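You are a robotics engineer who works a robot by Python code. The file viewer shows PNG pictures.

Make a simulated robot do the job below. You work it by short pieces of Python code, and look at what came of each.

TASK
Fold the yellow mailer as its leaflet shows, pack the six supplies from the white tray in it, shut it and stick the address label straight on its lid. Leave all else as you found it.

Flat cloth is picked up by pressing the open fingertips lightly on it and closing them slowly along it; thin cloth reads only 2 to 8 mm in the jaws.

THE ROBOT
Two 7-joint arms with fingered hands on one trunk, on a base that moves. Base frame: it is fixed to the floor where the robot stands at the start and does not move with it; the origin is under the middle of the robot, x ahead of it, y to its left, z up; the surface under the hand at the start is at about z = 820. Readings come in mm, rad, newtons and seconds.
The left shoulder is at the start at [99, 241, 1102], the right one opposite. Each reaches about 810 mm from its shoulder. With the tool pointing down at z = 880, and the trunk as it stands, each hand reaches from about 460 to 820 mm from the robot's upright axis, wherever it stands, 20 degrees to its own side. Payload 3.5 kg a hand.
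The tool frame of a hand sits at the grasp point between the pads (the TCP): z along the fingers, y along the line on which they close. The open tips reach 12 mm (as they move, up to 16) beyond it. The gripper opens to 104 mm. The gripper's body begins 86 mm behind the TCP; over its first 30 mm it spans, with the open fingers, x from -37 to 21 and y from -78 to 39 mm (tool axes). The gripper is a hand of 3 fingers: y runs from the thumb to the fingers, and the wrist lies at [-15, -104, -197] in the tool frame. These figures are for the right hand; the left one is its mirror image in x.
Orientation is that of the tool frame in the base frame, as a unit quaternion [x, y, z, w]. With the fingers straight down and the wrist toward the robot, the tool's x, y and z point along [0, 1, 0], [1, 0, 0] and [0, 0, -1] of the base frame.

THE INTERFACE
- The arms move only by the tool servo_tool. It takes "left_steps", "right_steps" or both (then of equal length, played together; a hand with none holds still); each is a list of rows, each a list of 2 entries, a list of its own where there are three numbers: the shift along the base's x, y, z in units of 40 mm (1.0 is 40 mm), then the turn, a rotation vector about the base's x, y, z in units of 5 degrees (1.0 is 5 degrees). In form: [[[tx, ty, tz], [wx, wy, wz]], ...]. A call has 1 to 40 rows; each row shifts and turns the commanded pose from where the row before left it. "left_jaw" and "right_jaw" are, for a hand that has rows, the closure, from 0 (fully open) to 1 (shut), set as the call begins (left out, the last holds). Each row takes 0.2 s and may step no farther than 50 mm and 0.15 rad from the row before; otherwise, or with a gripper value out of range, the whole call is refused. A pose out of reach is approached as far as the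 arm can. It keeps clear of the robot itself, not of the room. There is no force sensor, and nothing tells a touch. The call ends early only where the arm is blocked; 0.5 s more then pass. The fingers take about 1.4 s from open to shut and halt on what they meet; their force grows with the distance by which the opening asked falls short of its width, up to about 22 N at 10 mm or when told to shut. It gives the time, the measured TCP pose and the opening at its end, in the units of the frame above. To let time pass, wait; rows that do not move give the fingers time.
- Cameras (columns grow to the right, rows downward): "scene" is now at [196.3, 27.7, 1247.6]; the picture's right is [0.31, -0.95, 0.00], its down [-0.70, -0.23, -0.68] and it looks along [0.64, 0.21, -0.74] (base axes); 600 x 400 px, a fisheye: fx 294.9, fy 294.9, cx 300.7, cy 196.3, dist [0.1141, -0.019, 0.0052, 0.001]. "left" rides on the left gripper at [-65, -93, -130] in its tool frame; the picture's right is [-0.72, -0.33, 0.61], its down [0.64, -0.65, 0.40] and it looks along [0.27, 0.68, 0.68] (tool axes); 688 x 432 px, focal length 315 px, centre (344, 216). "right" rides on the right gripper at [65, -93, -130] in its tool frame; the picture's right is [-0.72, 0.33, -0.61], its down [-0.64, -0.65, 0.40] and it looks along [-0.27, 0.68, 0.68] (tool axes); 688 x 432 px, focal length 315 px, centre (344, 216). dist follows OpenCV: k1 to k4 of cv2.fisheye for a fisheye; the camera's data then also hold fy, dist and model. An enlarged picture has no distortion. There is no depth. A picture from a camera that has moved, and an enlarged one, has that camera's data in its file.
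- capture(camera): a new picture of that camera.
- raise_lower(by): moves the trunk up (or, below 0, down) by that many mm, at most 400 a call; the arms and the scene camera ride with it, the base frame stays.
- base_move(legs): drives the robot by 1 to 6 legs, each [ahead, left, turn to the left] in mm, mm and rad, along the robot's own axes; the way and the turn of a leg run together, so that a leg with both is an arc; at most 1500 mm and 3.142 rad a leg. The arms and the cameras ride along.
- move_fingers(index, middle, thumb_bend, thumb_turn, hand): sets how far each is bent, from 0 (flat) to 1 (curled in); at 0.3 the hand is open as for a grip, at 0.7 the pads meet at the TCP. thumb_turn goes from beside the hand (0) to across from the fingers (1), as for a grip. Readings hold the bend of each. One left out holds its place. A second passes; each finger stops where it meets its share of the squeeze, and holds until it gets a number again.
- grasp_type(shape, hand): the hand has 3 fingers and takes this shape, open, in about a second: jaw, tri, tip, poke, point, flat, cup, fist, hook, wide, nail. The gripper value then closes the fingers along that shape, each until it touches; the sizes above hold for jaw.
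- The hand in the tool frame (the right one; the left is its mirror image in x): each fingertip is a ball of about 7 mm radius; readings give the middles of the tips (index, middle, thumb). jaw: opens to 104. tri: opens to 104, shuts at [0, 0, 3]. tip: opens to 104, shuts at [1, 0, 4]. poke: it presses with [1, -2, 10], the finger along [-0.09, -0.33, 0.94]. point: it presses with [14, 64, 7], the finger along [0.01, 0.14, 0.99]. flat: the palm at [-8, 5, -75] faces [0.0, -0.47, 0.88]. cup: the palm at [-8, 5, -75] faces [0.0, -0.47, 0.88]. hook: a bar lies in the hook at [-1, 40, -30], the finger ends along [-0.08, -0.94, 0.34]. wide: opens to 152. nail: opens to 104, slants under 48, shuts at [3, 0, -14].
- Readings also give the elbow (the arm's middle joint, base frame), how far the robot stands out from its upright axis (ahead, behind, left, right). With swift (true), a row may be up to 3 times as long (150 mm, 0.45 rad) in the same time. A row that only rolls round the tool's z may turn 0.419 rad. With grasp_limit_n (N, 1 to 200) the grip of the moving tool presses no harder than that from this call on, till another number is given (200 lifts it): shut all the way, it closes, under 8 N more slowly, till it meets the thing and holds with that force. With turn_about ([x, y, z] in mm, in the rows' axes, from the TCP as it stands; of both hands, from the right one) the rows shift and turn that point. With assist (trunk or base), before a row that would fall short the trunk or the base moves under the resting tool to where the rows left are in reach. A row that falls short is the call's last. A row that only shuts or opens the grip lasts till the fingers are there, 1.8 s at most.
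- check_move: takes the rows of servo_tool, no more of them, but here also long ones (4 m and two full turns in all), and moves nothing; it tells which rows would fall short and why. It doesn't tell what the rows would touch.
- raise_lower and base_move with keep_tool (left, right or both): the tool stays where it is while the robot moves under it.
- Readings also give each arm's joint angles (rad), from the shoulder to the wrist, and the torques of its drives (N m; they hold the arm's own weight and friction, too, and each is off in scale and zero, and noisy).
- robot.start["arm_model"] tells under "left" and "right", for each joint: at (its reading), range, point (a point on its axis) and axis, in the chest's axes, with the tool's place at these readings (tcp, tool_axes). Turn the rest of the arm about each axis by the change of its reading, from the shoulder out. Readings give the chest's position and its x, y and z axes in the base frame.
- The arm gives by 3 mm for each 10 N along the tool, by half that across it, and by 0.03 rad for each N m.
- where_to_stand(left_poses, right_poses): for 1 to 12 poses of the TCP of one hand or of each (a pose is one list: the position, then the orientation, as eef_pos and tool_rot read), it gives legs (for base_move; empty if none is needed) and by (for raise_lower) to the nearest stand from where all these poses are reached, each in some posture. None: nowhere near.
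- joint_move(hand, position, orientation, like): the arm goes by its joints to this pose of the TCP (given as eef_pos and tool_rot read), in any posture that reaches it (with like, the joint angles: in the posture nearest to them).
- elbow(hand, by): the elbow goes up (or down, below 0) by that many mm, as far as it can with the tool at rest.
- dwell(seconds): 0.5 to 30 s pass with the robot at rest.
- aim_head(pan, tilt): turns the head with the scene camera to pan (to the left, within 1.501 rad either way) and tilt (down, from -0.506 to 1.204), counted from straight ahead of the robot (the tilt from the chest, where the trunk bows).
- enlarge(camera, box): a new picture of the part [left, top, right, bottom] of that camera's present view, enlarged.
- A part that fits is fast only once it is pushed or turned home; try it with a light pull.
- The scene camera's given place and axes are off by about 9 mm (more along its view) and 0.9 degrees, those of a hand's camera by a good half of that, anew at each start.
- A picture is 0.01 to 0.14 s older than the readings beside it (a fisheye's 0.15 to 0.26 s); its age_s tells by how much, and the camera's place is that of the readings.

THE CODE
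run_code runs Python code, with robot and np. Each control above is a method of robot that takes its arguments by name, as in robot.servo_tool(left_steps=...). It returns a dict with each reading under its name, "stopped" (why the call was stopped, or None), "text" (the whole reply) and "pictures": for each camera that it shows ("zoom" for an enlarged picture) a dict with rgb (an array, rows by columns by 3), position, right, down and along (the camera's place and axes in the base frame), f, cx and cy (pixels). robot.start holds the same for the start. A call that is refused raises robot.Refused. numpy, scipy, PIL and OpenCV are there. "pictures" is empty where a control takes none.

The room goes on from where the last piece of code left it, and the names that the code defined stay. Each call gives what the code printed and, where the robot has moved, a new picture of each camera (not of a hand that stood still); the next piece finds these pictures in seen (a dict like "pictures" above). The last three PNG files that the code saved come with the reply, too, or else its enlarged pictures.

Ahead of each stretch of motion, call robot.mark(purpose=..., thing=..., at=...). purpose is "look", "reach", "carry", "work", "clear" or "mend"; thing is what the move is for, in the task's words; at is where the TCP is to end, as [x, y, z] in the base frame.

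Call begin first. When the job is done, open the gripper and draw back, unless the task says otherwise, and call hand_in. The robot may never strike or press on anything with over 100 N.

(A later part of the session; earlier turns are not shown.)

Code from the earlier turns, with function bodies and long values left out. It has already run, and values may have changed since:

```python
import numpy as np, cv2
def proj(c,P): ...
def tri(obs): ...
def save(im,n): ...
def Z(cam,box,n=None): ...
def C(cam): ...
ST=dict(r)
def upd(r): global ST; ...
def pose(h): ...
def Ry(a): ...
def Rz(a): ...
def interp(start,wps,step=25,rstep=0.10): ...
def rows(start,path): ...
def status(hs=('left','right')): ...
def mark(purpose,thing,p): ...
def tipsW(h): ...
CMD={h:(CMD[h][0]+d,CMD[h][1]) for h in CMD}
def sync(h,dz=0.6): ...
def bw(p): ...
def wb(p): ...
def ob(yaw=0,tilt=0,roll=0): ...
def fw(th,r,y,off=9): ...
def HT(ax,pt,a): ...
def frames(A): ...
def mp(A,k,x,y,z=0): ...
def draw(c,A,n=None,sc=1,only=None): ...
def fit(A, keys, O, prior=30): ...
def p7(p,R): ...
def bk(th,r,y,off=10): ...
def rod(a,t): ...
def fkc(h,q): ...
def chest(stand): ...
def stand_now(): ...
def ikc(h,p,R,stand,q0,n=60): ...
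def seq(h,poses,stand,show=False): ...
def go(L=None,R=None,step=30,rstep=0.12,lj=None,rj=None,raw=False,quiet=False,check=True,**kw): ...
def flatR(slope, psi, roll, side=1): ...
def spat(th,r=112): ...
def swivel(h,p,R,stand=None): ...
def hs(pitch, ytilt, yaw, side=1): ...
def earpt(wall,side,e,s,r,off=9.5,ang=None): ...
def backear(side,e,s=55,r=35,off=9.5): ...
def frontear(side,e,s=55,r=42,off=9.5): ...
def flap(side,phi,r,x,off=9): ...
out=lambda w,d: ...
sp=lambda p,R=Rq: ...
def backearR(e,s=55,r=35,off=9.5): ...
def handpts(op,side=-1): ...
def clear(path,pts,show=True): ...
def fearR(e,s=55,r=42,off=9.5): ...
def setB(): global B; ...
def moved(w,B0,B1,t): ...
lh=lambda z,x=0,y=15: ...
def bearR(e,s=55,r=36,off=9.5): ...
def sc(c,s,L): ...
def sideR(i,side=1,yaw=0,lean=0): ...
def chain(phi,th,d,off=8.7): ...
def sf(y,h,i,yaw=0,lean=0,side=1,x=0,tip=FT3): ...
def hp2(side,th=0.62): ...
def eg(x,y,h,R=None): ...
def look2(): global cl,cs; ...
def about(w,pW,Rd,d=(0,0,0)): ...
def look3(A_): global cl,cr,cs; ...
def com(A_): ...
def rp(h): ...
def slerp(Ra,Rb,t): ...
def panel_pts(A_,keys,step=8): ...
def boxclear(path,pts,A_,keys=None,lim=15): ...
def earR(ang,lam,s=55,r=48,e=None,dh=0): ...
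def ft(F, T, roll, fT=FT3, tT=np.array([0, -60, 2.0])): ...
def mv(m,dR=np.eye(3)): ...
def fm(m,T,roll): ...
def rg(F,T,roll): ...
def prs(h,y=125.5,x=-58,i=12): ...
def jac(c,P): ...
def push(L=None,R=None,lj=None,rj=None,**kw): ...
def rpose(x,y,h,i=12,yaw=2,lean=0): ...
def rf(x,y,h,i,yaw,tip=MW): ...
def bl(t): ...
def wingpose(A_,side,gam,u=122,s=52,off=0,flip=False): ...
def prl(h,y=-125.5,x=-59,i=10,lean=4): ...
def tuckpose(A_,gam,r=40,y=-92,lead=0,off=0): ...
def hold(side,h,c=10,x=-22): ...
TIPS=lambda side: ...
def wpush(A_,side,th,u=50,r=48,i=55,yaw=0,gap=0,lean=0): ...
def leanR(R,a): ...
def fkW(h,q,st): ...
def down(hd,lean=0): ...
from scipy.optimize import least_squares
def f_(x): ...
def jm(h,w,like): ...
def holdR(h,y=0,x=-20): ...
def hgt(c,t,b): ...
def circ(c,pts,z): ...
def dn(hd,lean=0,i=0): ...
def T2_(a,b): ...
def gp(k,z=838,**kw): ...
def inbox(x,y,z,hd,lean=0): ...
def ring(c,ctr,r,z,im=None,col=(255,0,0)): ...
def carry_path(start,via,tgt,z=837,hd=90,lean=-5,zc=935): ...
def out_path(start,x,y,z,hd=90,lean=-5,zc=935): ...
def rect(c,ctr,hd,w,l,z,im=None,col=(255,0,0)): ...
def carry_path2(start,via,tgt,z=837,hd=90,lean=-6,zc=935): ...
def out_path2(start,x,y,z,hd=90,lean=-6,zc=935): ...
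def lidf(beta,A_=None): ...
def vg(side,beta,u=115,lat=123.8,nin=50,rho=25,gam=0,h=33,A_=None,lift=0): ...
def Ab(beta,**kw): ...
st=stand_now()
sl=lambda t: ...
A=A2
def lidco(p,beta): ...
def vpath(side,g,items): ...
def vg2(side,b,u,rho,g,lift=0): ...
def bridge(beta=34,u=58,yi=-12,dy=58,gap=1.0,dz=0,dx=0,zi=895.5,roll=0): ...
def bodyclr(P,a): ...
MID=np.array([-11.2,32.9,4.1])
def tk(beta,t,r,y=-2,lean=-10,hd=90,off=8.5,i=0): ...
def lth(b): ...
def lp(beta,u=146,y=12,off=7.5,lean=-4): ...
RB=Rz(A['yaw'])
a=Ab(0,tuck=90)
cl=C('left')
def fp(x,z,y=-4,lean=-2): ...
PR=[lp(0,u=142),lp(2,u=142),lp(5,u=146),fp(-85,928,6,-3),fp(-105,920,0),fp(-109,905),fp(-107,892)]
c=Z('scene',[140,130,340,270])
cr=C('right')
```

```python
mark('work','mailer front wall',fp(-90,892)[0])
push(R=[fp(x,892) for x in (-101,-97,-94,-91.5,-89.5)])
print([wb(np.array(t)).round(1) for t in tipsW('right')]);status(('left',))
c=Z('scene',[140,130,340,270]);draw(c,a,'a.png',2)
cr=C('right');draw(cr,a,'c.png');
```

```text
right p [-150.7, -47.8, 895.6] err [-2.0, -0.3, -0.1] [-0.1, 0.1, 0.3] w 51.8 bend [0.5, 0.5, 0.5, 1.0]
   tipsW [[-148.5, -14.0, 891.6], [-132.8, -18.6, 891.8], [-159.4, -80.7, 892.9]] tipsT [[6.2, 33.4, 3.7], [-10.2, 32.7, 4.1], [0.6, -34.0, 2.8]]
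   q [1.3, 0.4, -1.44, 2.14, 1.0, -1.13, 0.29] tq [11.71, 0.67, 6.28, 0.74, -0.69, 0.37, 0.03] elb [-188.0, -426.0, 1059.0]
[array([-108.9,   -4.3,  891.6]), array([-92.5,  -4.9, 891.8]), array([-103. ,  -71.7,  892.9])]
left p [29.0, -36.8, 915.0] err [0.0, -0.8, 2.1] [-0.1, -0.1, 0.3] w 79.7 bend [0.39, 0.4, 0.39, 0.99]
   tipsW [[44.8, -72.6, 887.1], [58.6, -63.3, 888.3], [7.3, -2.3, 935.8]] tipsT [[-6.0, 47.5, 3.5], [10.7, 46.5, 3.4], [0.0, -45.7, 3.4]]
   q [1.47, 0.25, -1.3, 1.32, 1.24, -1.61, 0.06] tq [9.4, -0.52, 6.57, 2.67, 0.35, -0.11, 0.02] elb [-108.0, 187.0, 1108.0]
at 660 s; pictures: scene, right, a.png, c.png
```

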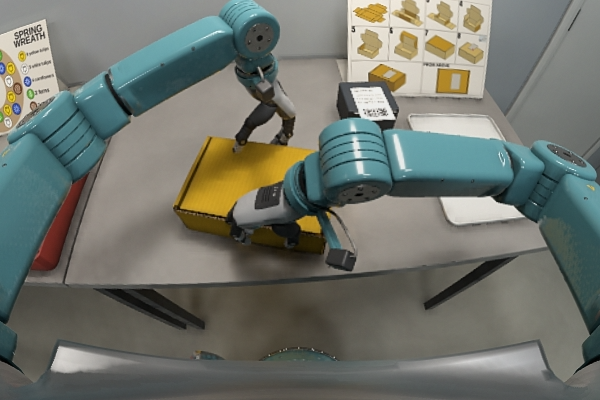

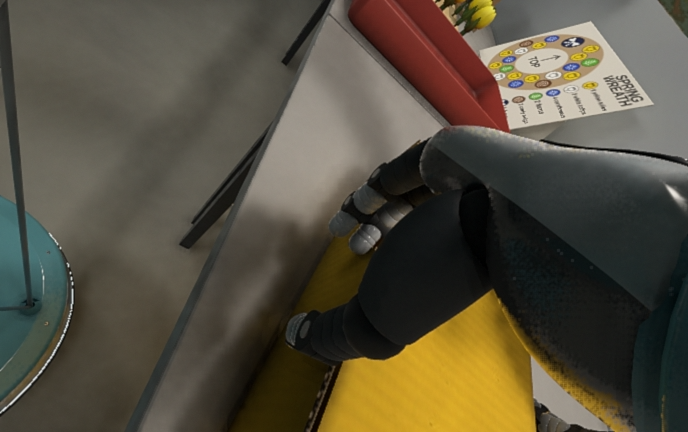

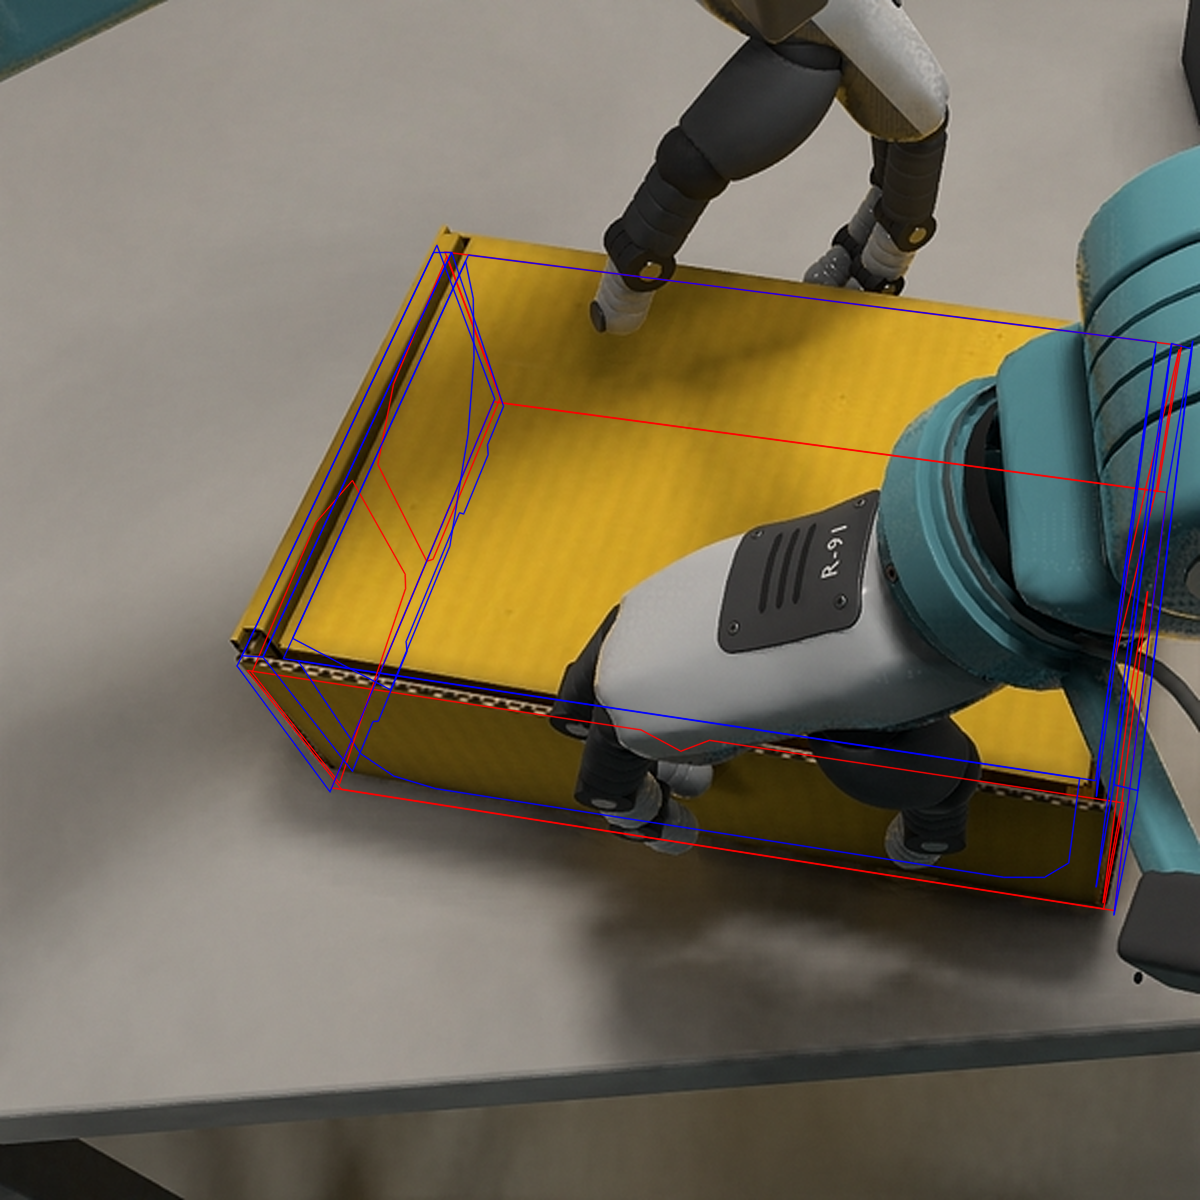

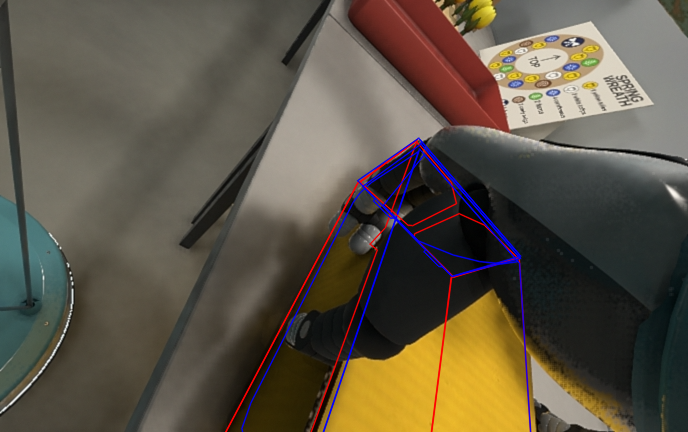

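```python
push(R=[fp(x,892,-8) for x in (-87.5,-85.5,-84.5)])
print([wb(np.array(t)).round(1) for t in tipsW('right')]);status(('left',))
c=Z('scene',[140,130,340,270],'a.png')
mark('clear','mailer',fp(-112,905,-20)[0])
go(R=[fp(-90,892,-8),fp(-97,892,-8),fp(-106,897,-12),fp(-112,925,-25)],raw=True)
c=Z('scene',[140,130,340,270],'b.png')
```

```text
right p [-148.3, -50.9, 896.3] err [-3.4, 1.8, 0.6] [0.0, 0.1, 0.3] w 52.4 bend [0.5, 0.49, 0.5, 1.0]
   tipsW [[-146.1, -17.0, 892.4], [-128.9, -20.3, 892.8], [-157.0, -83.8, 893.5]] tipsT [[6.2, 33.4, 3.7], [-11.3, 34.4, 3.9], [0.6, -34.0, 2.8]]
   q [1.3, 0.42, -1.44, 2.14, 1.02, -1.12, 0.27] tq [12.13, 1.44, 6.24, 0.62, -0.64, 0.11, 0.03] elb [-189.0, -429.0, 1059.0]
[array([-105.9,   -6.7,  892.4]), array([-88.4,  -5.6, 892.8]), array([-99.9, -74.1, 893.5])]
left p [29.6, -37.2, 914.6] err [0.6, -1.1, 1.7] [-0.1, -0.1, 0.2] w 80.2 bend [0.39, 0.4, 0.39, 0.99]
   tipsW [[45.2, -73.0, 886.7], [59.1, -63.7, 887.9], [7.5, -2.4, 936.0]] tipsT [[-6.0, 47.5, 3.5], [10.7, 46.5, 3.4], [-0.2, -46.3, 3.1]]
   q [1.47, 0.25, -1.3, 1.32, 1.24, -1.61, 0.06] tq [9.26, -0.57, 6.41, 2.52, 0.4, -0.32, 0.01] elb [-106.0, 191.0, 1110.0]
right p [-176.0, -62.8, 928.0] err [-0.3, -0.4, -0.7] [-0.3, -0.1, 0.2] w 51.7 bend [0.5, 0.5, 0.5, 1.0]
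   tipsW [[-173.8, -28.9, 923.9], [-157.1, -33.1, 923.5], [-184.7, -95.6, 925.4]] tipsT [[6.2, 33.4, 3.7], [-10.9, 33.4, 4.7], [0.6, -34.0, 2.8]]
   q [1.34, 0.44, -1.4, 2.28, 1.04, -1.21, 0.38] tq [10.71, 0.42, 5.78, 1.75, -0.08, 0.6, 0.01] elb [-190.0, -439.0, 1070.0]
at 662 s; pictures: scene, right, a.png, b.png
```

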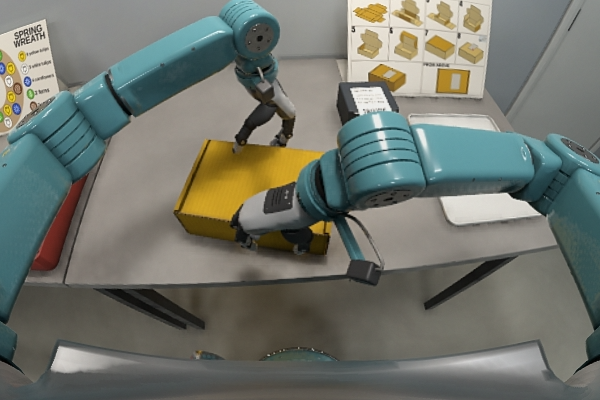

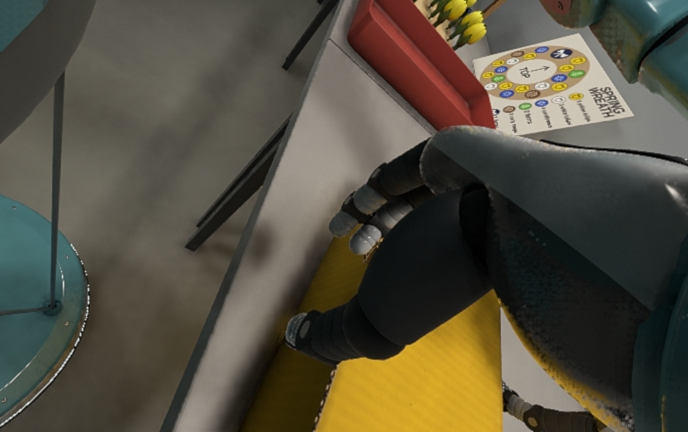

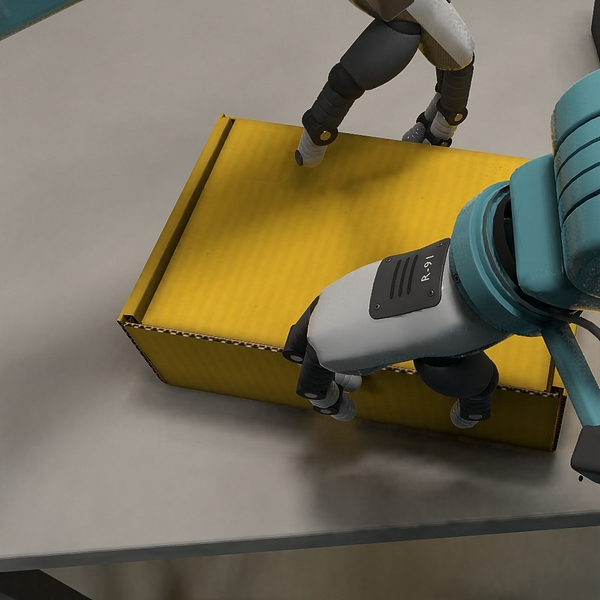

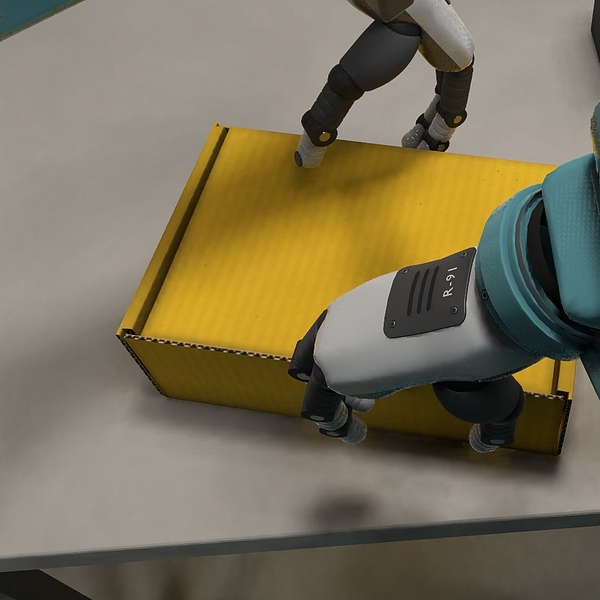

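```python
zs=Z('scene',[330,70,410,140],'a.png')
zl=Z('left',[70,0,270,125],'b.png')
zs2=Z('scene',[340,0,500,110],'c.png')
```

```text
at 662 s; pictures: a.png, b.png, c.png
```

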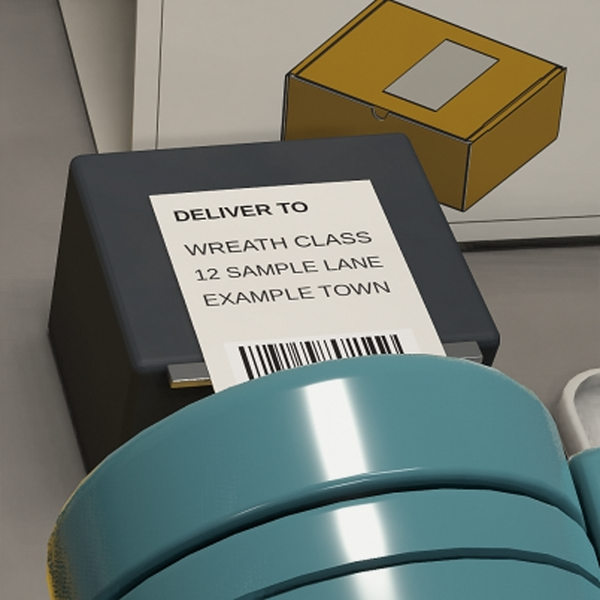

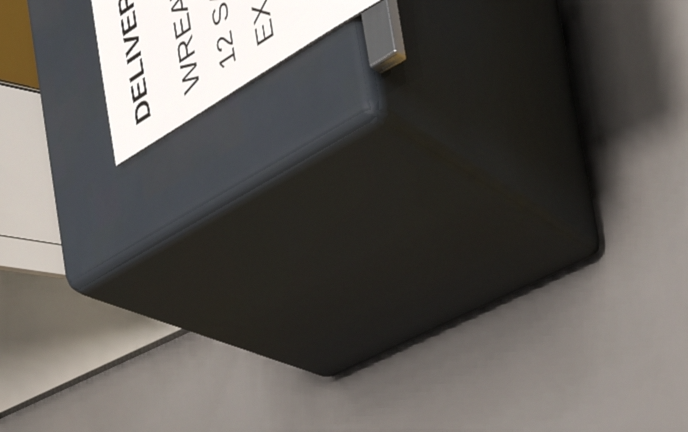

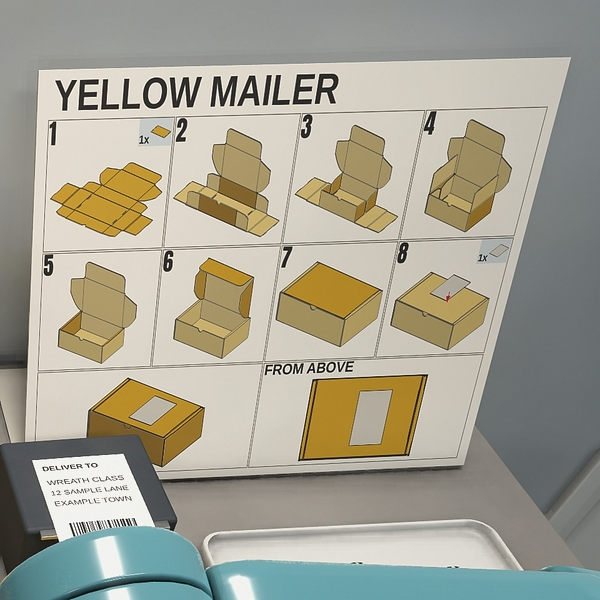

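```python
st=stand_now();print(st)
def pu(psi,a=0):
    p=np.radians(psi);z=np.array([np.cos(p),np.sin(p),0]);y=np.array([0,0,-1.]);R=np.stack([np.cross(y,z),y,z],1)
    return R
LY=3.0
def place_R(Rp,tilt): return Rz(A['yaw'])@Ry(tilt)@Rz(-LY)@Rp
pk=np.array([117,-290,897.]);pl=bw([-43,0,931])
rng=np.random.default_rng(0)
for psi in (-15,3,20,35,50):
    Rp=pu(psi);sols=[]
    for k in range(14):
        q0=np.r_[np.array([1.0,0.7,-1.0,1.5])+rng.normal(0,0.3,4),rng.uniform(-2.5,2.5),rng.uniform(-1,1),rng.uniform(-2.5,2.5)]
        q,e,m,pts=ikc('right',pk,Rp,st,q0,80)
        if e<2:
            qq=q;mm=m
            for p,R in interp((pk,Rp),[(pk+[-60,0,40],Rp),(pl+[0,0,30],place_R(Rp,15)),(pl,place_R(Rp,15))],40,0.14):
                qq,e2,m2,pts2=ikc('right',p,R,st,qq,30);mm=min(mm,m2 if e2<2 else -1)
            sols.append((round(mm,2),q.round(2).tolist(),qq.round(2).tolist(),pts2[5].round().tolist()))
    sols.sort(reverse=True);print(psi)
    seen_=set()
    for s in sols:
        key=(np.sign(s[1][4]+s[1][6]),np.sign(s[1][5]))
        if key not in seen_: seen_.add(key);print('   ',s)
```

```text
(np.float64(-496.89987295911146), np.float64(-70.60600790529483), np.float64(-4.790520439489389), 1176.5)
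-15
    (-1, [1.76, 0.38, -2.2, 1.73, -2.68, 1.19, 2.07], [1.59, -0.4, -1.79, 1.45, -2.11, 1.93, 2.3], [-202.0, 78.0, 1078.0])
    (-1, [1.25, 0.52, -1.52, 1.73, 0.2, -1.36, -1.58], [1.58, -0.4, -1.78, 1.45, 1.02, -1.94, -0.85], [-202.0, 78.0, 1078.0])
    (-1, [0.44, -0.22, -0.21, 1.73, 2.67, 1.17, 0.35], [0.53, -0.4, -1.06, 1.49, 2.43, 2.01, 1.18], [-193.0, 46.0, 1023.0])
3
    (np.float64(0.1), [1.23, 0.71, -1.5, 1.82, 0.23, -1.02, -1.81], [1.72, -0.3, -1.87, 1.77, 1.0, -1.72, -0.86], [-238.0, 29.0, 1083.0])
20
    (np.float64(0.24), [1.38, 0.84, -1.68, 1.79, 0.38, -0.61, -2.0], [1.72, -0.13, -1.89, 2.01, 0.81, -1.58, -0.98], [-249.0, -29.0, 1082.0])
    (np.float64(0.08), [0.73, 0.66, -0.78, 1.79, -2.62, 0.86, 0.42], [1.78, -0.15, -1.92, 2.01, -2.3, 1.53, 2.2], [-249.0, -29.0, 1082.0])
    (-1, [0.46, -0.19, 0.15, 1.79, 0.27, -1.28, 2.55], [-0.22, -0.4, -0.83, 2.08, -0.87, -1.45, 3.0], [-276.0, -60.0, 1016.0])
35
    (np.float64(0.2), [1.65, 0.84, -2.04, 1.67, 0.63, -0.2, -2.22], [1.59, 0.08, -1.83, 2.16, 0.59, -1.47, -1.26], [-244.0, -80.0, 1077.0])
    (np.float64(0.2), [1.02, 0.85, -1.15, 1.67, -2.1, 0.55, 0.09], [1.81, -0.0, -1.99, 2.16, -2.48, 1.32, 2.1], [-244.0, -80.0, 1077.0])
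    (-1, [1.9, 0.69, -2.45, 1.67, 2.56, 0.19, 2.36], [2.56, -0.4, -2.41, 2.37, 2.86, 0.91, 3.0], [-259.0, -134.0, 1088.0])
    (-1, [0.53, -0.05, 0.18, 1.67, 0.57, -1.39, 2.34], [-0.11, -0.4, -0.76, 2.18, -0.54, -1.53, 3.0], [-253.0, -93.0, 1046.0])
50
    (np.float64(0.21), [1.34, 0.87, -1.56, 1.47, -1.16, 0.44, -0.79], [1.58, 0.26, -1.85, 2.24, -2.64, 1.19, 1.67], [-227.0, -128.0, 1070.0])
    (np.float64(0.02), [1.88, 0.68, -2.47, 1.47, -2.55, -0.28, 1.03], [1.58, 0.26, -1.85, 2.24, -2.64, 1.19, 1.67], [-227.0, -128.0, 1070.0])
    (-1, [1.38, 0.87, -1.62, 1.47, 2.03, -0.42, 2.33], [2.46, -0.39, -2.53, 2.28, 2.86, 0.8, 3.0], [-231.0, -144.0, 1065.0])
at 662 s; pictures: none, as the robot has not moved
```

```python
for back,dy in ((90,0),(120,0),(120,-40),(150,-30)):
    s2=(st[0]-back,st[1]+dy+back*0.083,st[2],st[3])
    for psi in (3,15,25):
        Rp=pu(psi);q,e,m,pts=ikc('right',pk,Rp,s2,[1.3,0.7,-1.5,1.6,0.3,-0.8,-1.9],80);qq=q;mm=m
        for p,R in interp((pk,Rp),[(pk+[-60,0,40],Rp),(pl+[0,0,30],place_R(Rp,15)),(pl,place_R(Rp,15)),(pl+[-35,8,0],place_R(Rp,15))],40,0.14):
            qq,e2,m2,pts2=ikc('right',p,R,s2,qq,30);mm=min(mm,m2 if e2<2 else -1)
        ql,el,ml,_=ikc('left',bw([45,0,915]),dn(-45+A['yaw']),s2,ST['left_joint angles'],60)
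        print(back,dy,psi,round(mm,2),q.round(2).tolist(),qq.round(2).tolist(),'wrist d',round(np.hypot(*(pts2[5,:2]-s2[:2]))),'left',round(el,1),round(ml,2),ql[3].round(2))
```

```text
90 0 3 0.15 [1.37, 0.53, -1.58, 1.38, 0.41, -0.77, -1.91] [1.68, -0.25, -1.83, 1.62, 0.93, -1.65, -1.05] wrist d 329 left 0.0 0.84 1.44
90 0 15 0.28 [1.48, 0.6, -1.76, 1.36, 0.58, -0.49, -2.06] [1.67, -0.12, -1.83, 1.8, 0.82, -1.55, -1.13] wrist d 310 left 0.0 0.84 1.44
90 0 25 0.41 [1.63, 0.59, -2.03, 1.29, 0.85, -0.2, -2.25] [1.61, 0.01, -1.79, 1.92, 0.69, -1.47, -1.28] wrist d 304 left 0.0 0.84 1.44
120 0 3 0.18 [1.41, 0.45, -1.63, 1.19, 0.5, -0.68, -1.97] [1.65, -0.22, -1.8, 1.53, 0.89, -1.62, -1.15] wrist d 357 left 0.0 0.76 1.26
120 0 15 0.31 [1.53, 0.5, -1.84, 1.17, 0.74, -0.39, -2.15] [1.64, -0.09, -1.79, 1.72, 0.79, -1.51, -1.24] wrist d 339 left 0.0 0.76 1.26
120 0 25 0.22 [1.75, 0.41, -2.35, 1.09, 1.18, 0.01, -2.31] [1.56, 0.04, -1.74, 1.84, 0.67, -1.43, -1.4] wrist d 334 left 0.0 0.76 1.26
120 -40 3 0.06 [1.39, 0.36, -1.6, 1.17, 0.46, -0.74, -1.94] [1.53, -0.34, -1.7, 1.35, 0.77, -1.68, -1.27] wrist d 370 left 0.0 0.84 1.31
120 -40 15 0.2 [1.5, 0.43, -1.78, 1.17, 0.66, -0.47, -2.1] [1.55, -0.21, -1.72, 1.56, 0.73, -1.56, -1.33] wrist d 348 left 0.0 0.84 1.31
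120 -40 25 0.31 [1.64, 0.42, -2.09, 1.11, 1.05, -0.17, -2.35] [1.52, -0.09, -1.7, 1.7, 0.66, -1.45, -1.43] wrist d 339 left 0.0 0.84 1.31
150 -30 3 0.09 [1.44, 0.28, -1.66, 0.95, 0.6, -0.6, -2.03] [1.53, -0.31, -1.68, 1.29, 0.75, -1.62, -1.34] wrist d 394 left 0.0 0.74 1.09
150 -30 15 0.24 [1.55, 0.33, -1.91, 0.94, 0.94, -0.32, -2.27] [1.54, -0.16, -1.69, 1.51, 0.72, -1.5, -1.41] wrist d 374 left 0.0 0.74 1.09
150 -30 25 0.3 [1.44, 0.37, -1.64, 0.84, -1.61, 0.34, -0.07] [1.75, -0.1, -1.9, 1.64, -2.3, 1.21, 1.82] wrist d 367 left 0.0 0.74 1.09
at 662 s; pictures: none, as the robot has not moved
```

```python
p0,R0=CMD['left'];LW=(bw([70,50,975]),dn(-45+A['yaw'],0,8))
mark('clear','mailer',LW[0])
PL=interp(CMD['left'],[(p0+RB@[6,0,6],R0),(p0+RB@[9,6,38],slerp(R0,LW[1],0.3)),LW],30,0.14)
boxclear(PL[1:],handpts(78,1),Ab(0,tuck=90),lim=15)
go(L=PL,raw=True)
mark('reach','address label',pk)
r=upd(robot.base_move(legs=[[-120,0,0]],keep_tool='left'));print(r['text'][:200],r['stopped'])
for h in ('left','right'): CMD[h]=pose(h)
st=stand_now();print(st);status(('left','right'))
```

```text
5 {'b': (8, 'idx', 0), 'lid': (8, 'idx', 0)}
left p [38.3, -4.7, 975.4] err [0.0, 0.7, 0.4] [0.0, 0.1, -0.0] w 80.0 bend [0.4, 0.4, 0.39, 0.99]
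   tipsW [[55.7, -46.0, 964.6], [70.8, -38.4, 965.5], [14.5, 35.0, 978.8]] tipsT [[-6.2, 45.5, 4.5], [10.7, 46.5, 3.4], [-0.2, -46.3, 3.1]]
   q [1.39, 0.58, -1.06, 1.7, 1.3, -1.4, 0.05] tq [9.37, 0.23, 8.16, 1.87, 0.14, 0.41, 0.03] elb [-137.0, 289.0, 1100.0]
time_s: 666.6
left_eef_pos: [607.3, 309.1, 974.5]
left_tool_rot: [0.993, 0.092, -0.007, -0.071]
left_width: 80.0
left_shape: jaw
left_bend: [0.4, 0.4, 0.39, 0.99]
left_fingertips: [[-6.2, 45.5, 4.5],  None
(np.float64(-615.6638914207514), np.float64(-57.80257403608447), np.float64(-4.733224659976306), 1178.4)
left p [38.9, -5.9, 974.5] err [0.0, 0.0, 0.0] [0.0, 0.0, 0.0] w 80.0 bend [0.4, 0.4, 0.39, 0.99]
   tipsW [[56.2, -47.3, 963.6], [71.3, -39.6, 964.5], [15.1, 33.7, 978.0]] tipsT [[-6.2, 45.5, 4.5], [10.7, 46.5, 3.4], [-0.2, -46.3, 3.1]]
   q [1.53, 0.26, -1.05, 0.91, 1.32, -1.35, -0.41] tq [10.79, -0.09, 5.72, 3.25, 0.22, 0.45, 0.12] elb [-223.0, 205.0, 1132.0]
right p [-293.5, -52.5, 927.9] err [0.0, 0.0, 0.0] [0.0, 0.0, 0.0] w 51.7 bend [0.5, 0.5, 0.5, 1.0]
   tipsW [[-291.2, -18.6, 923.9], [-274.6, -22.8, 923.5], [-302.3, -85.3, 925.2]] tipsT [[6.2, 33.4, 3.7], [-10.9, 33.4, 4.7], [0.6, -34.0, 2.8]]
   q [1.34, 0.44, -1.4, 2.28, 1.04, -1.21, 0.38] tq [10.42, 0.24, 5.46, 1.65, -0.07, 0.56, 0.03] elb [-304.0, -429.0, 1070.0]
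at 667 s; pictures: scene, right, left
```

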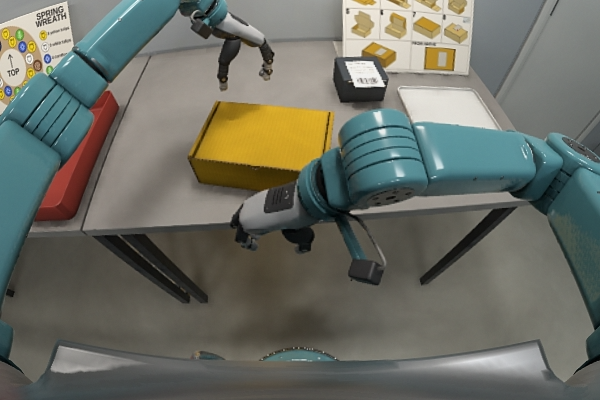

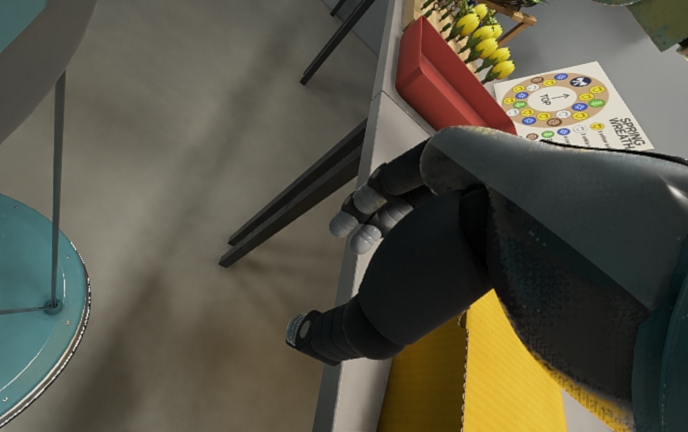

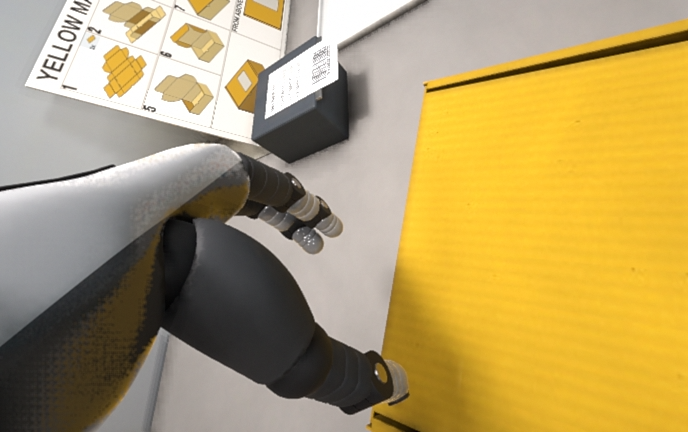

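```python
zs=Z('scene',[325,45,395,115],'a.png')
zl=Z('left',[230,25,380,130],'b.png')
```

```text
at 667 s; pictures: a.png, b.png
```

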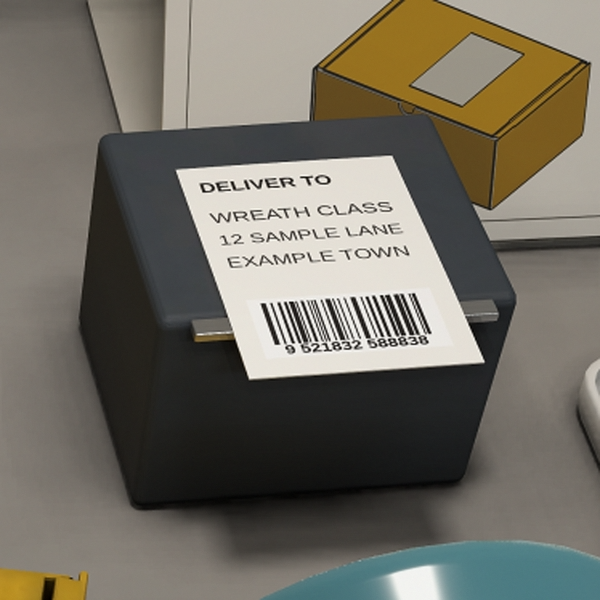

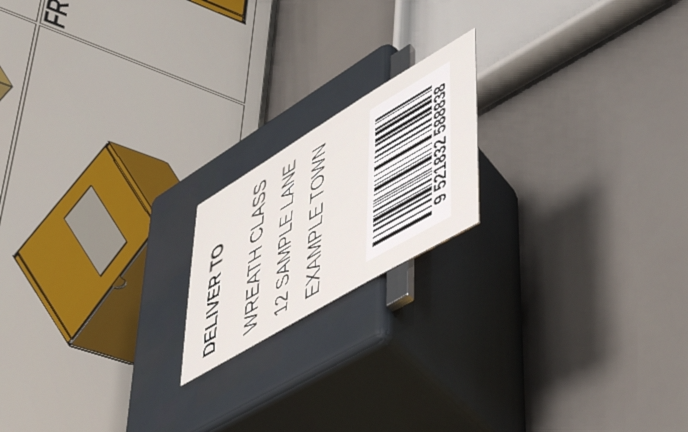

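```python
obs={'FL':((176,169),(181,386)),'FR':((392,155),(197,205)),'NL':((248,379),(480,223)),'NR':((484,362),(475,28)),'plL':((194,332),(408,291)),'plR':((497,312),(411,45))}
LC={}
for k,(s,l) in obs.items():
    p,e=tri([(zs,*s),(zl,*l)]);LC[k]=p;print(k,p.round(1),np.round(e,1))
for a_,b_ in (('NL','FL'),('NR','FR'),('NR','NL'),('FR','FL')):
    v=LC[b_]-LC[a_];print(a_,b_,np.linalg.norm(v).round(1),np.degrees(np.arctan2(v[1],v[0])).round(1))
```

```text
FL [ 221.7 -249.   896.4] [1. 1.]
FR [ 224.1 -325.1  896.8] [0.7 0.7]
NL [ 106.5 -251.8  896.2] [0.9 0.9]
NR [ 109.6 -328.4  896. ] [0.7 0.7]
plL [ 129.  -238.4  898.1] [0.9 0.9]
plR [ 134.1 -338.9  896.1] [1. 1.]
NL FL 115.2 1.4
NR FR 114.6 1.7
NR NL 76.7 92.3
FR FL 76.1 91.8
at 667 s; pictures: none, as the robot has not moved
```

```python
LY=1.8;eL=np.array([np.cos(np.radians(LY)),np.sin(np.radians(LY)),0])
NC=0.5*(LC['NL']+LC['NR']);Rp=pu(12)
pk=NC+eL*9-Rp@[-1.2,0,3.5];pk[2]=896.2;print(pk)
pre=(pk-eL*45,Rp)
q0=np.array(ST['right_joint angles']);q1,e,m,_=ikc('right',*pre,st,[1.45,0.6,-1.7,1.45,0.55,-0.55,-2.05],80);print(q1.round(2),e,m)
F=[fkW('right',q0+(q1-q0)*t,st) for t in np.linspace(0,1,9)]
for p,R in F: print(p.round(),R[:,2].round(2),R[:,1].round(2))
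T=np.linspace(0,1,9)
from scipy.interpolate import CubicSpline
cs=CubicSpline([0,0.3,0.6,0.85,1],[CMD['right'][0],[-235,-160,945],[-110,-268,940],[10,-292,910],pre[0]])
w=[(cs(t),F[i][1]) for i,t in enumerate(T)][1:-1]+[pre]
PR=interp(CMD['right'],w,45,0.145)
boxclear(PR,handpts(52,-1),Ab(0,tuck=90),lim=60);clear(PR,handpts(52,-1));print(np.round(seq('right',PR,st),2))
print(robot.check_move(right_steps=rows(CMD['right'],PR))['text'][:400])
```

```text
[ 113.86 -291.73  896.2 ]
[ 1.41  0.66 -1.68  1.47  0.47 -0.6  -1.99] 3.8553082408300657e-13 0.8871910445499422
[-296.  -52.  929.] [ 0.03 -0.01 -1.  ] [ 0.24  0.97 -0.01]
[-239.  -64.  914.] [ 0.24 -0.05 -0.97] [ 0.11  0.99 -0.02]
[-182.  -83.  901.] [ 0.45 -0.09 -0.89] [-0.01  0.99 -0.1 ]
[-126. -109.  892.] [ 0.64 -0.12 -0.76] [-0.11  0.96 -0.24]
[ -74. -141.  888.] [ 0.8  -0.12 -0.59] [-0.18  0.89 -0.43]
[ -27. -177.  887.] [ 0.91 -0.1  -0.4 ] [-0.2   0.75 -0.63]
[  12. -215.  889.] [ 0.97 -0.03 -0.22] [-0.17  0.55 -0.82]
[  44. -254.  893.] [ 0.99  0.07 -0.08] [-0.1   0.29 -0.95]
[  69. -293.  896.] [0.98 0.21 0.  ] [ 0. -0. -1.]
21 {'f': (47, 'mid', 6), 'lid': (56, 'mid', 6), 'tuck': (59, 'mid', 6), 'feR': (49, 'mid', 6), 'oR': (45, 'mid', 6), 'sR': (47, 'mid', 6), 'iR': (51, 'mid', 6), 'wR': (59, 'mid', 6)}
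{'label': (36, 'th', 20), 'table': (28, 'pip', 20)}
[0.18 0.13 0.09 0.07 0.07 0.08 0.11 0.14 0.18 0.23 0.28 0.34 0.41 0.48 0.56 0.63 0.71 0.8  0.88 0.95 0.89]
every row is in reach
right fingertips at the last pose, as now bent (base frame): [[540.0, 23.0, 864.0], [542.0, 40.0, 864.0], [539.0, 29.0, 931.0]]
at 667 s; pictures: scene
```

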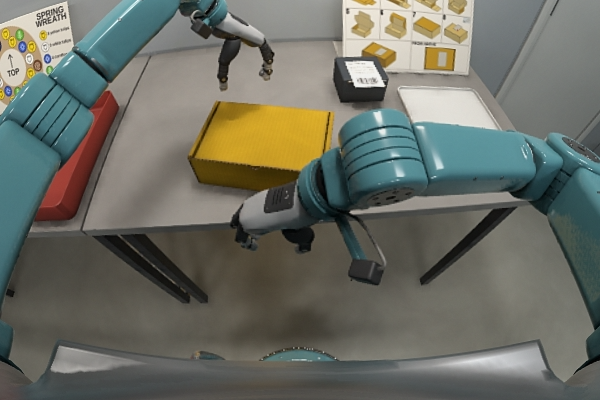

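```python
cs=CubicSpline([0,0.3,0.6,0.85,1],[CMD['right'][0],[-190,-115,952],[-70,-225,948],[22,-283,912],pre[0]])
w=[(cs(t),F[i][1]) for i,t in enumerate(T)][1:-1]+[pre]
PR=interp(CMD['right'],w,45,0.148)
boxclear(PR,handpts(52,-1),Ab(0,tuck=90),lim=40);clear(PR,handpts(52,-1));print(np.round(seq('right',PR,st),2))
mark('reach','address label',pk)
go(R=PR,raw=True,rj=1-26/152)
zs=Z('scene',[325,45,395,115],'a.png')
zl=Z('left',[250,0,450,130],'b.png')
cr=C('right');im=cr['rgb'].copy();cv2.polylines(im,[(proj(cr,np.array([LC[k] for k in ('NL','FL','FR','NR')]))*16).astype(np.int32)],True,(255,0,0),1,cv2.LINE_AA,4);save(im,'c.png')
```

```text
21 {'f': (24, 'idx', 6), 'lid': (23, 'idx', 7), 'tuck': (24, 'idx', 6), 'feR': (24, 'idx', 7), 'oR': (21, 'idx', 8), 'sR': (21, 'idx', 7), 'iR': (21, 'idx', 7), 'wR': (23, 'idx', 7)}
{'label': (36, 'th', 20), 'table': (28, 'pip', 20)}
[0.25 0.26 0.26 0.27 0.28 0.3  0.32 0.35 0.37 0.41 0.45 0.49 0.54 0.59 0.65 0.71 0.77 0.84 0.9  0.95 0.89]
right p [68.0, -293.0, 896.1] err [-0.9, 0.2, -0.1] [0.0, -0.1, 0.2] w 25.8 bend [0.6, 0.6, 0.6, 1.0]
   tipsW [[73.0, -297.5, 875.3], [68.9, -281.7, 876.3], [71.2, -292.4, 917.2]] tipsT [[5.5, 20.8, 3.9], [-10.8, 19.8, 3.3], [0.1, -21.1, 3.3]]
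   q [1.58, 0.63, -1.93, 1.48, 0.42, -0.54, -1.76] tq [14.84, 1.07, 5.83, 0.15, -0.29, 0.11, -0.06] elb [-319.0, -478.0, 1124.0]
at 671 s; pictures: scene, right, a.png, b.png, c.png
```

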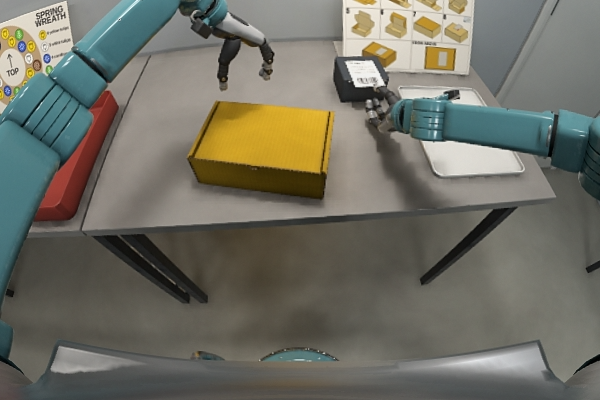

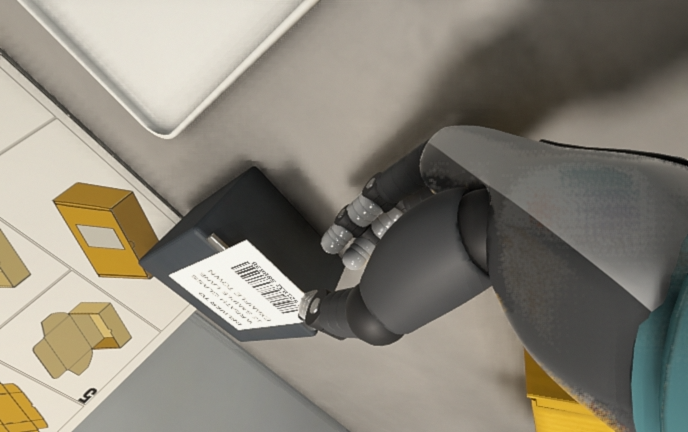

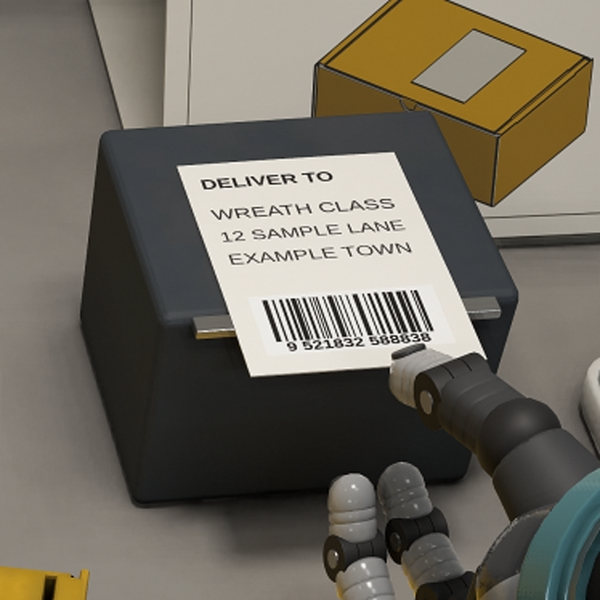

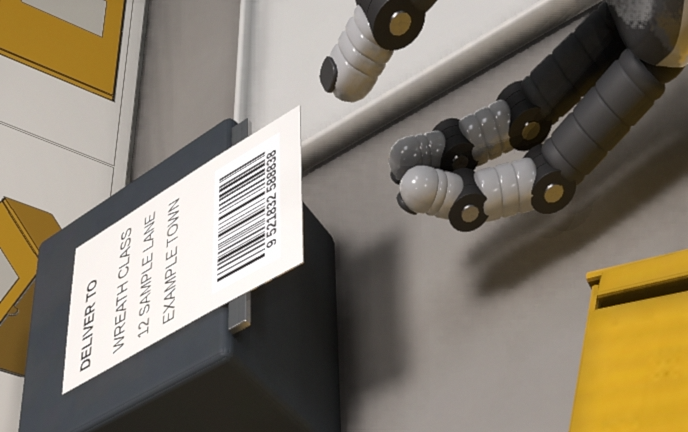

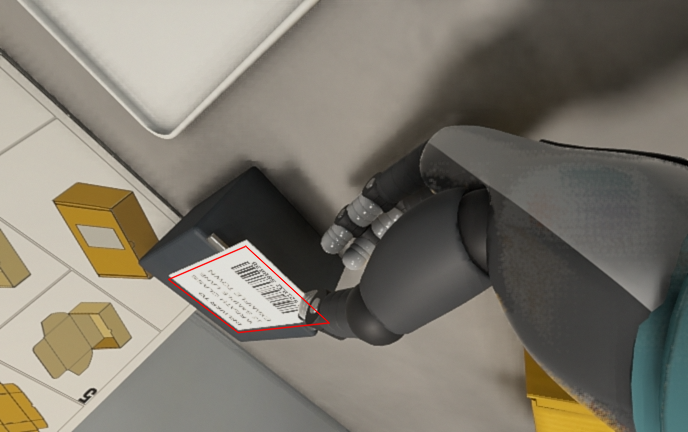

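```python
zr=Z('right',[150,220,350,346],'c.png')
```

```text
at 671 s; pictures: c.png
```

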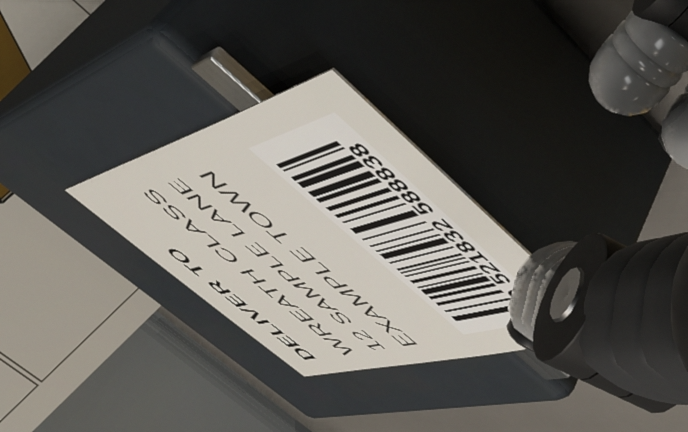

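```python
for k,r_,l_,s_ in (('NR',(333,69),(299,105),None),('FR',(65,189),(76,248),(394,152)),('FL',(304,376),(63,394),(178,166))):
    o=[(zr,*r_),(zl,*l_)]
    p,e=tri(o);print(k,'r+l',p.round(1),np.round(e,1), 'old',LC[k].round(1))
    if s_: p,e=tri([(zr,*r_),(zs,*s_)]);print('   r+s',p.round(1),np.round(e,1))
# size-constrained fit in the right camera alone
def f(x):
    Rm=Rz(x[3]);P=np.array([x[:3]+Rm@v for v in ([0,-38.1,0],[114.8,-38.1,0],[114.8,38.1,0])])
    return (proj(zr,P)-np.array([(333,69),(65,189),(304,376)])).ravel()
s=least_squares(f,np.r_[NC,LY]);print(s.x.round(1),s.fun.round(1))
# check of left camera against the right fingertips
print(proj(zl,np.array(tipsW('right'))).round())
```

```text
NR r+l [ 109.4 -330.3  893.9] [0.9 0.9] old [ 109.6 -328.4  896. ]
FR r+l [ 224.8 -326.9  894.6] [0.7 0.7] old [ 224.1 -325.1  896.8]
   r+s [ 227.7 -326.6  894.2] [1.3 1.3]
FL r+l [ 221.9 -249.7  894.6] [0.3 0.3] old [ 221.7 -249.   896.4]
   r+s [ 222.9 -249.8  895.4] [1.4 1.4]
[ 103.7 -293.3  895.8    1.7] [-0.2  0.6 -0.7 -0.5  1.  -0.3]
[[415. 160.]
 [425. 186.]
 [356.  74.]]
at 671 s; pictures: none, as the robot has not moved
```

```python
pk2=pk+[0,-1.5,-1.2]
go(R=[(pk2-eL*d_,Rp) for d_ in (28,14,6,2,0)],raw=True)
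zl=Z('left',[250,0,450,130],'a.png')
go(R=[(pk2,Rp)]*3,raw=True,rj=1.0)
zl=Z('left',[250,0,450,130],'b.png')
zr=Z('right',[170,180,410,330],'c.png')
```

```text
right p [112.2, -291.3, 896.1] err [-1.7, 1.9, 1.1] [0.3, -0.0, 0.2] w 25.8 bend [0.6, 0.6, 0.6, 1.0]
   tipsW [[117.2, -295.8, 875.3], [113.2, -280.0, 876.4], [115.4, -290.8, 917.2]] tipsT [[5.5, 20.8, 3.9], [-10.8, 19.8, 3.3], [0.1, -21.1, 3.3]]
   q [1.61, 0.49, -2.0, 1.22, 0.59, -0.4, -1.85] tq [15.99, 0.25, 5.32, -0.78, -0.2, 0.08, -0.07] elb [-298.0, -444.0, 1129.0]
right p [113.6, -292.1, 895.9] err [-0.2, 1.1, 0.9] [0.2, -0.0, 0.2] w 0.3 bend [0.71, 0.71, 0.69, 1.0]
   tipsW [[117.7, -296.4, 892.6], [114.3, -280.6, 891.3], [115.8, -291.5, 902.5]] tipsT [[5.1, 3.3, 3.1], [-11.1, 4.6, 3.1], [-0.1, -6.6, 2.2]]
   q [1.61, 0.49, -2.0, 1.22, 0.59, -0.39, -1.85] tq [15.07, 0.74, 5.19, -0.23, -0.28, 0.09, -0.01] elb [-297.0, -445.0, 1128.0]
at 674 s; pictures: scene, right, a.png, b.png, c.png
```

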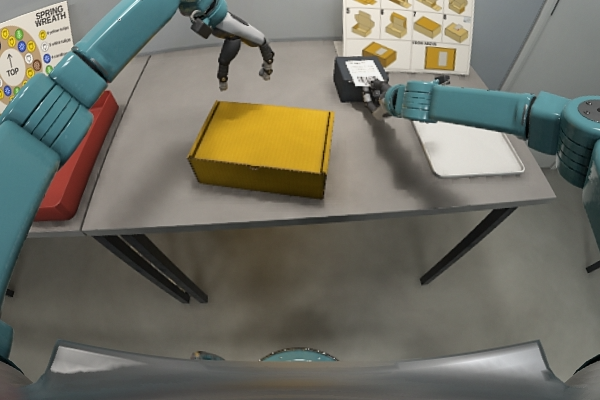

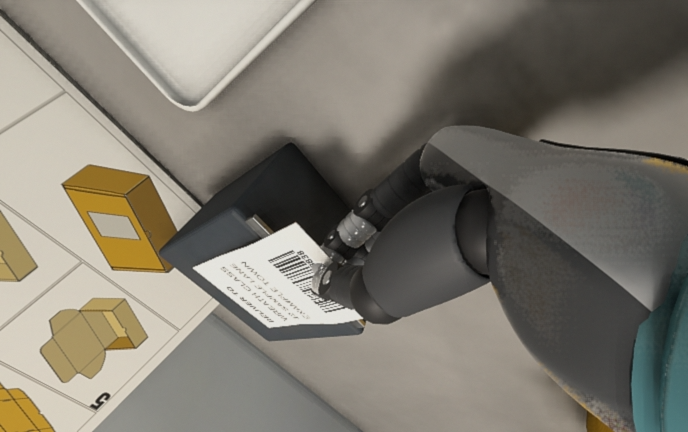

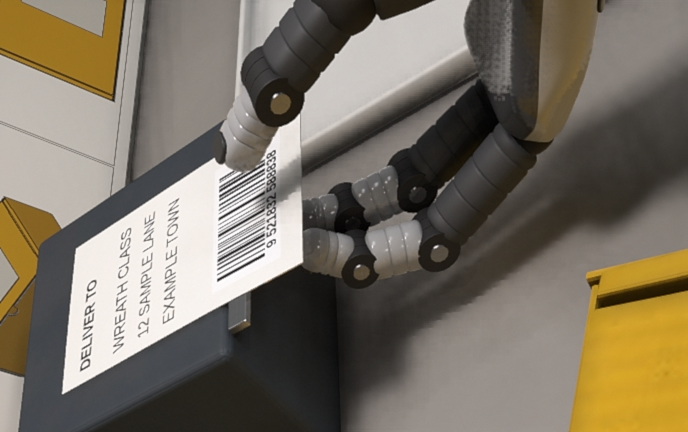

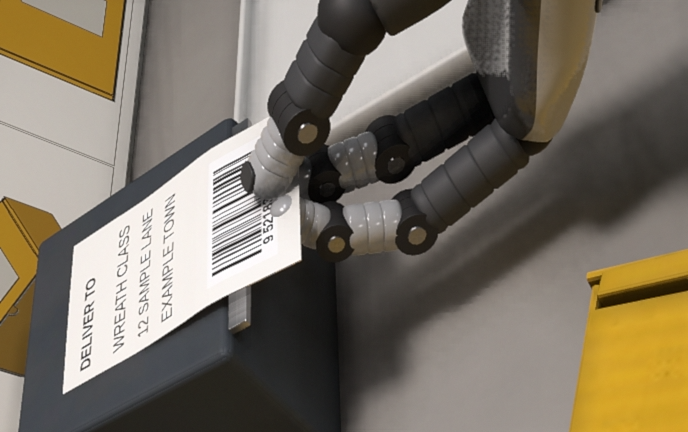

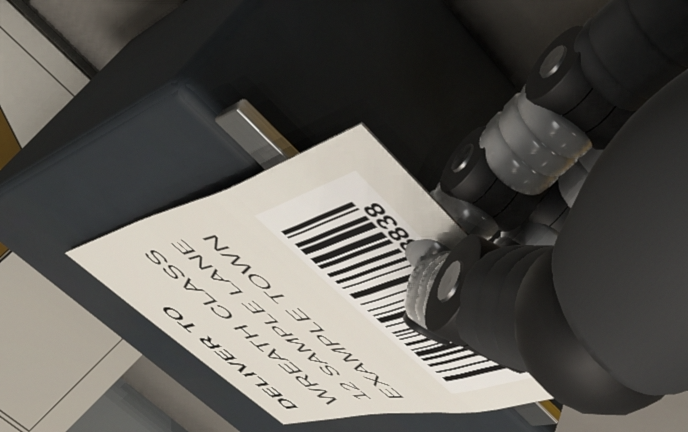

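```python
mark('carry','address label',bw([-47,0,930]))
PR=[(pk2+[0,0,dz]-eL*db,Rp) for dz,db in ((3,0),(7,0),(12,0),(18,1),(25,3),(32,6))]
go(R=PR,raw=True)
zl=Z('left',[230,0,450,140],'b.png')
zr=Z('right',[150,150,430,330],'c.png')
zs=Z('scene',[325,35,405,115],'a.png')
```

```text
right p [107.9, -294.3, 927.8] err [-0.0, -0.9, 0.8] [0.3, -0.0, -0.1] w 0.3 bend [0.71, 0.71, 0.69, 1.0]
   tipsW [[111.2, -298.1, 925.2], [108.1, -284.1, 923.8], [110.0, -293.8, 934.4]] tipsT [[4.4, 2.6, 2.5], [-9.9, 4.0, 2.3], [-0.1, -6.6, 2.2]]
   q [1.7, 0.54, -2.02, 1.32, 0.65, -0.44, -1.87] tq [15.54, -0.08, 5.6, -0.97, -0.22, 0.29, -0.12] elb [-302.0, -458.0, 1150.0]
at 676 s; pictures: scene, right, b.png, c.png, a.png
```

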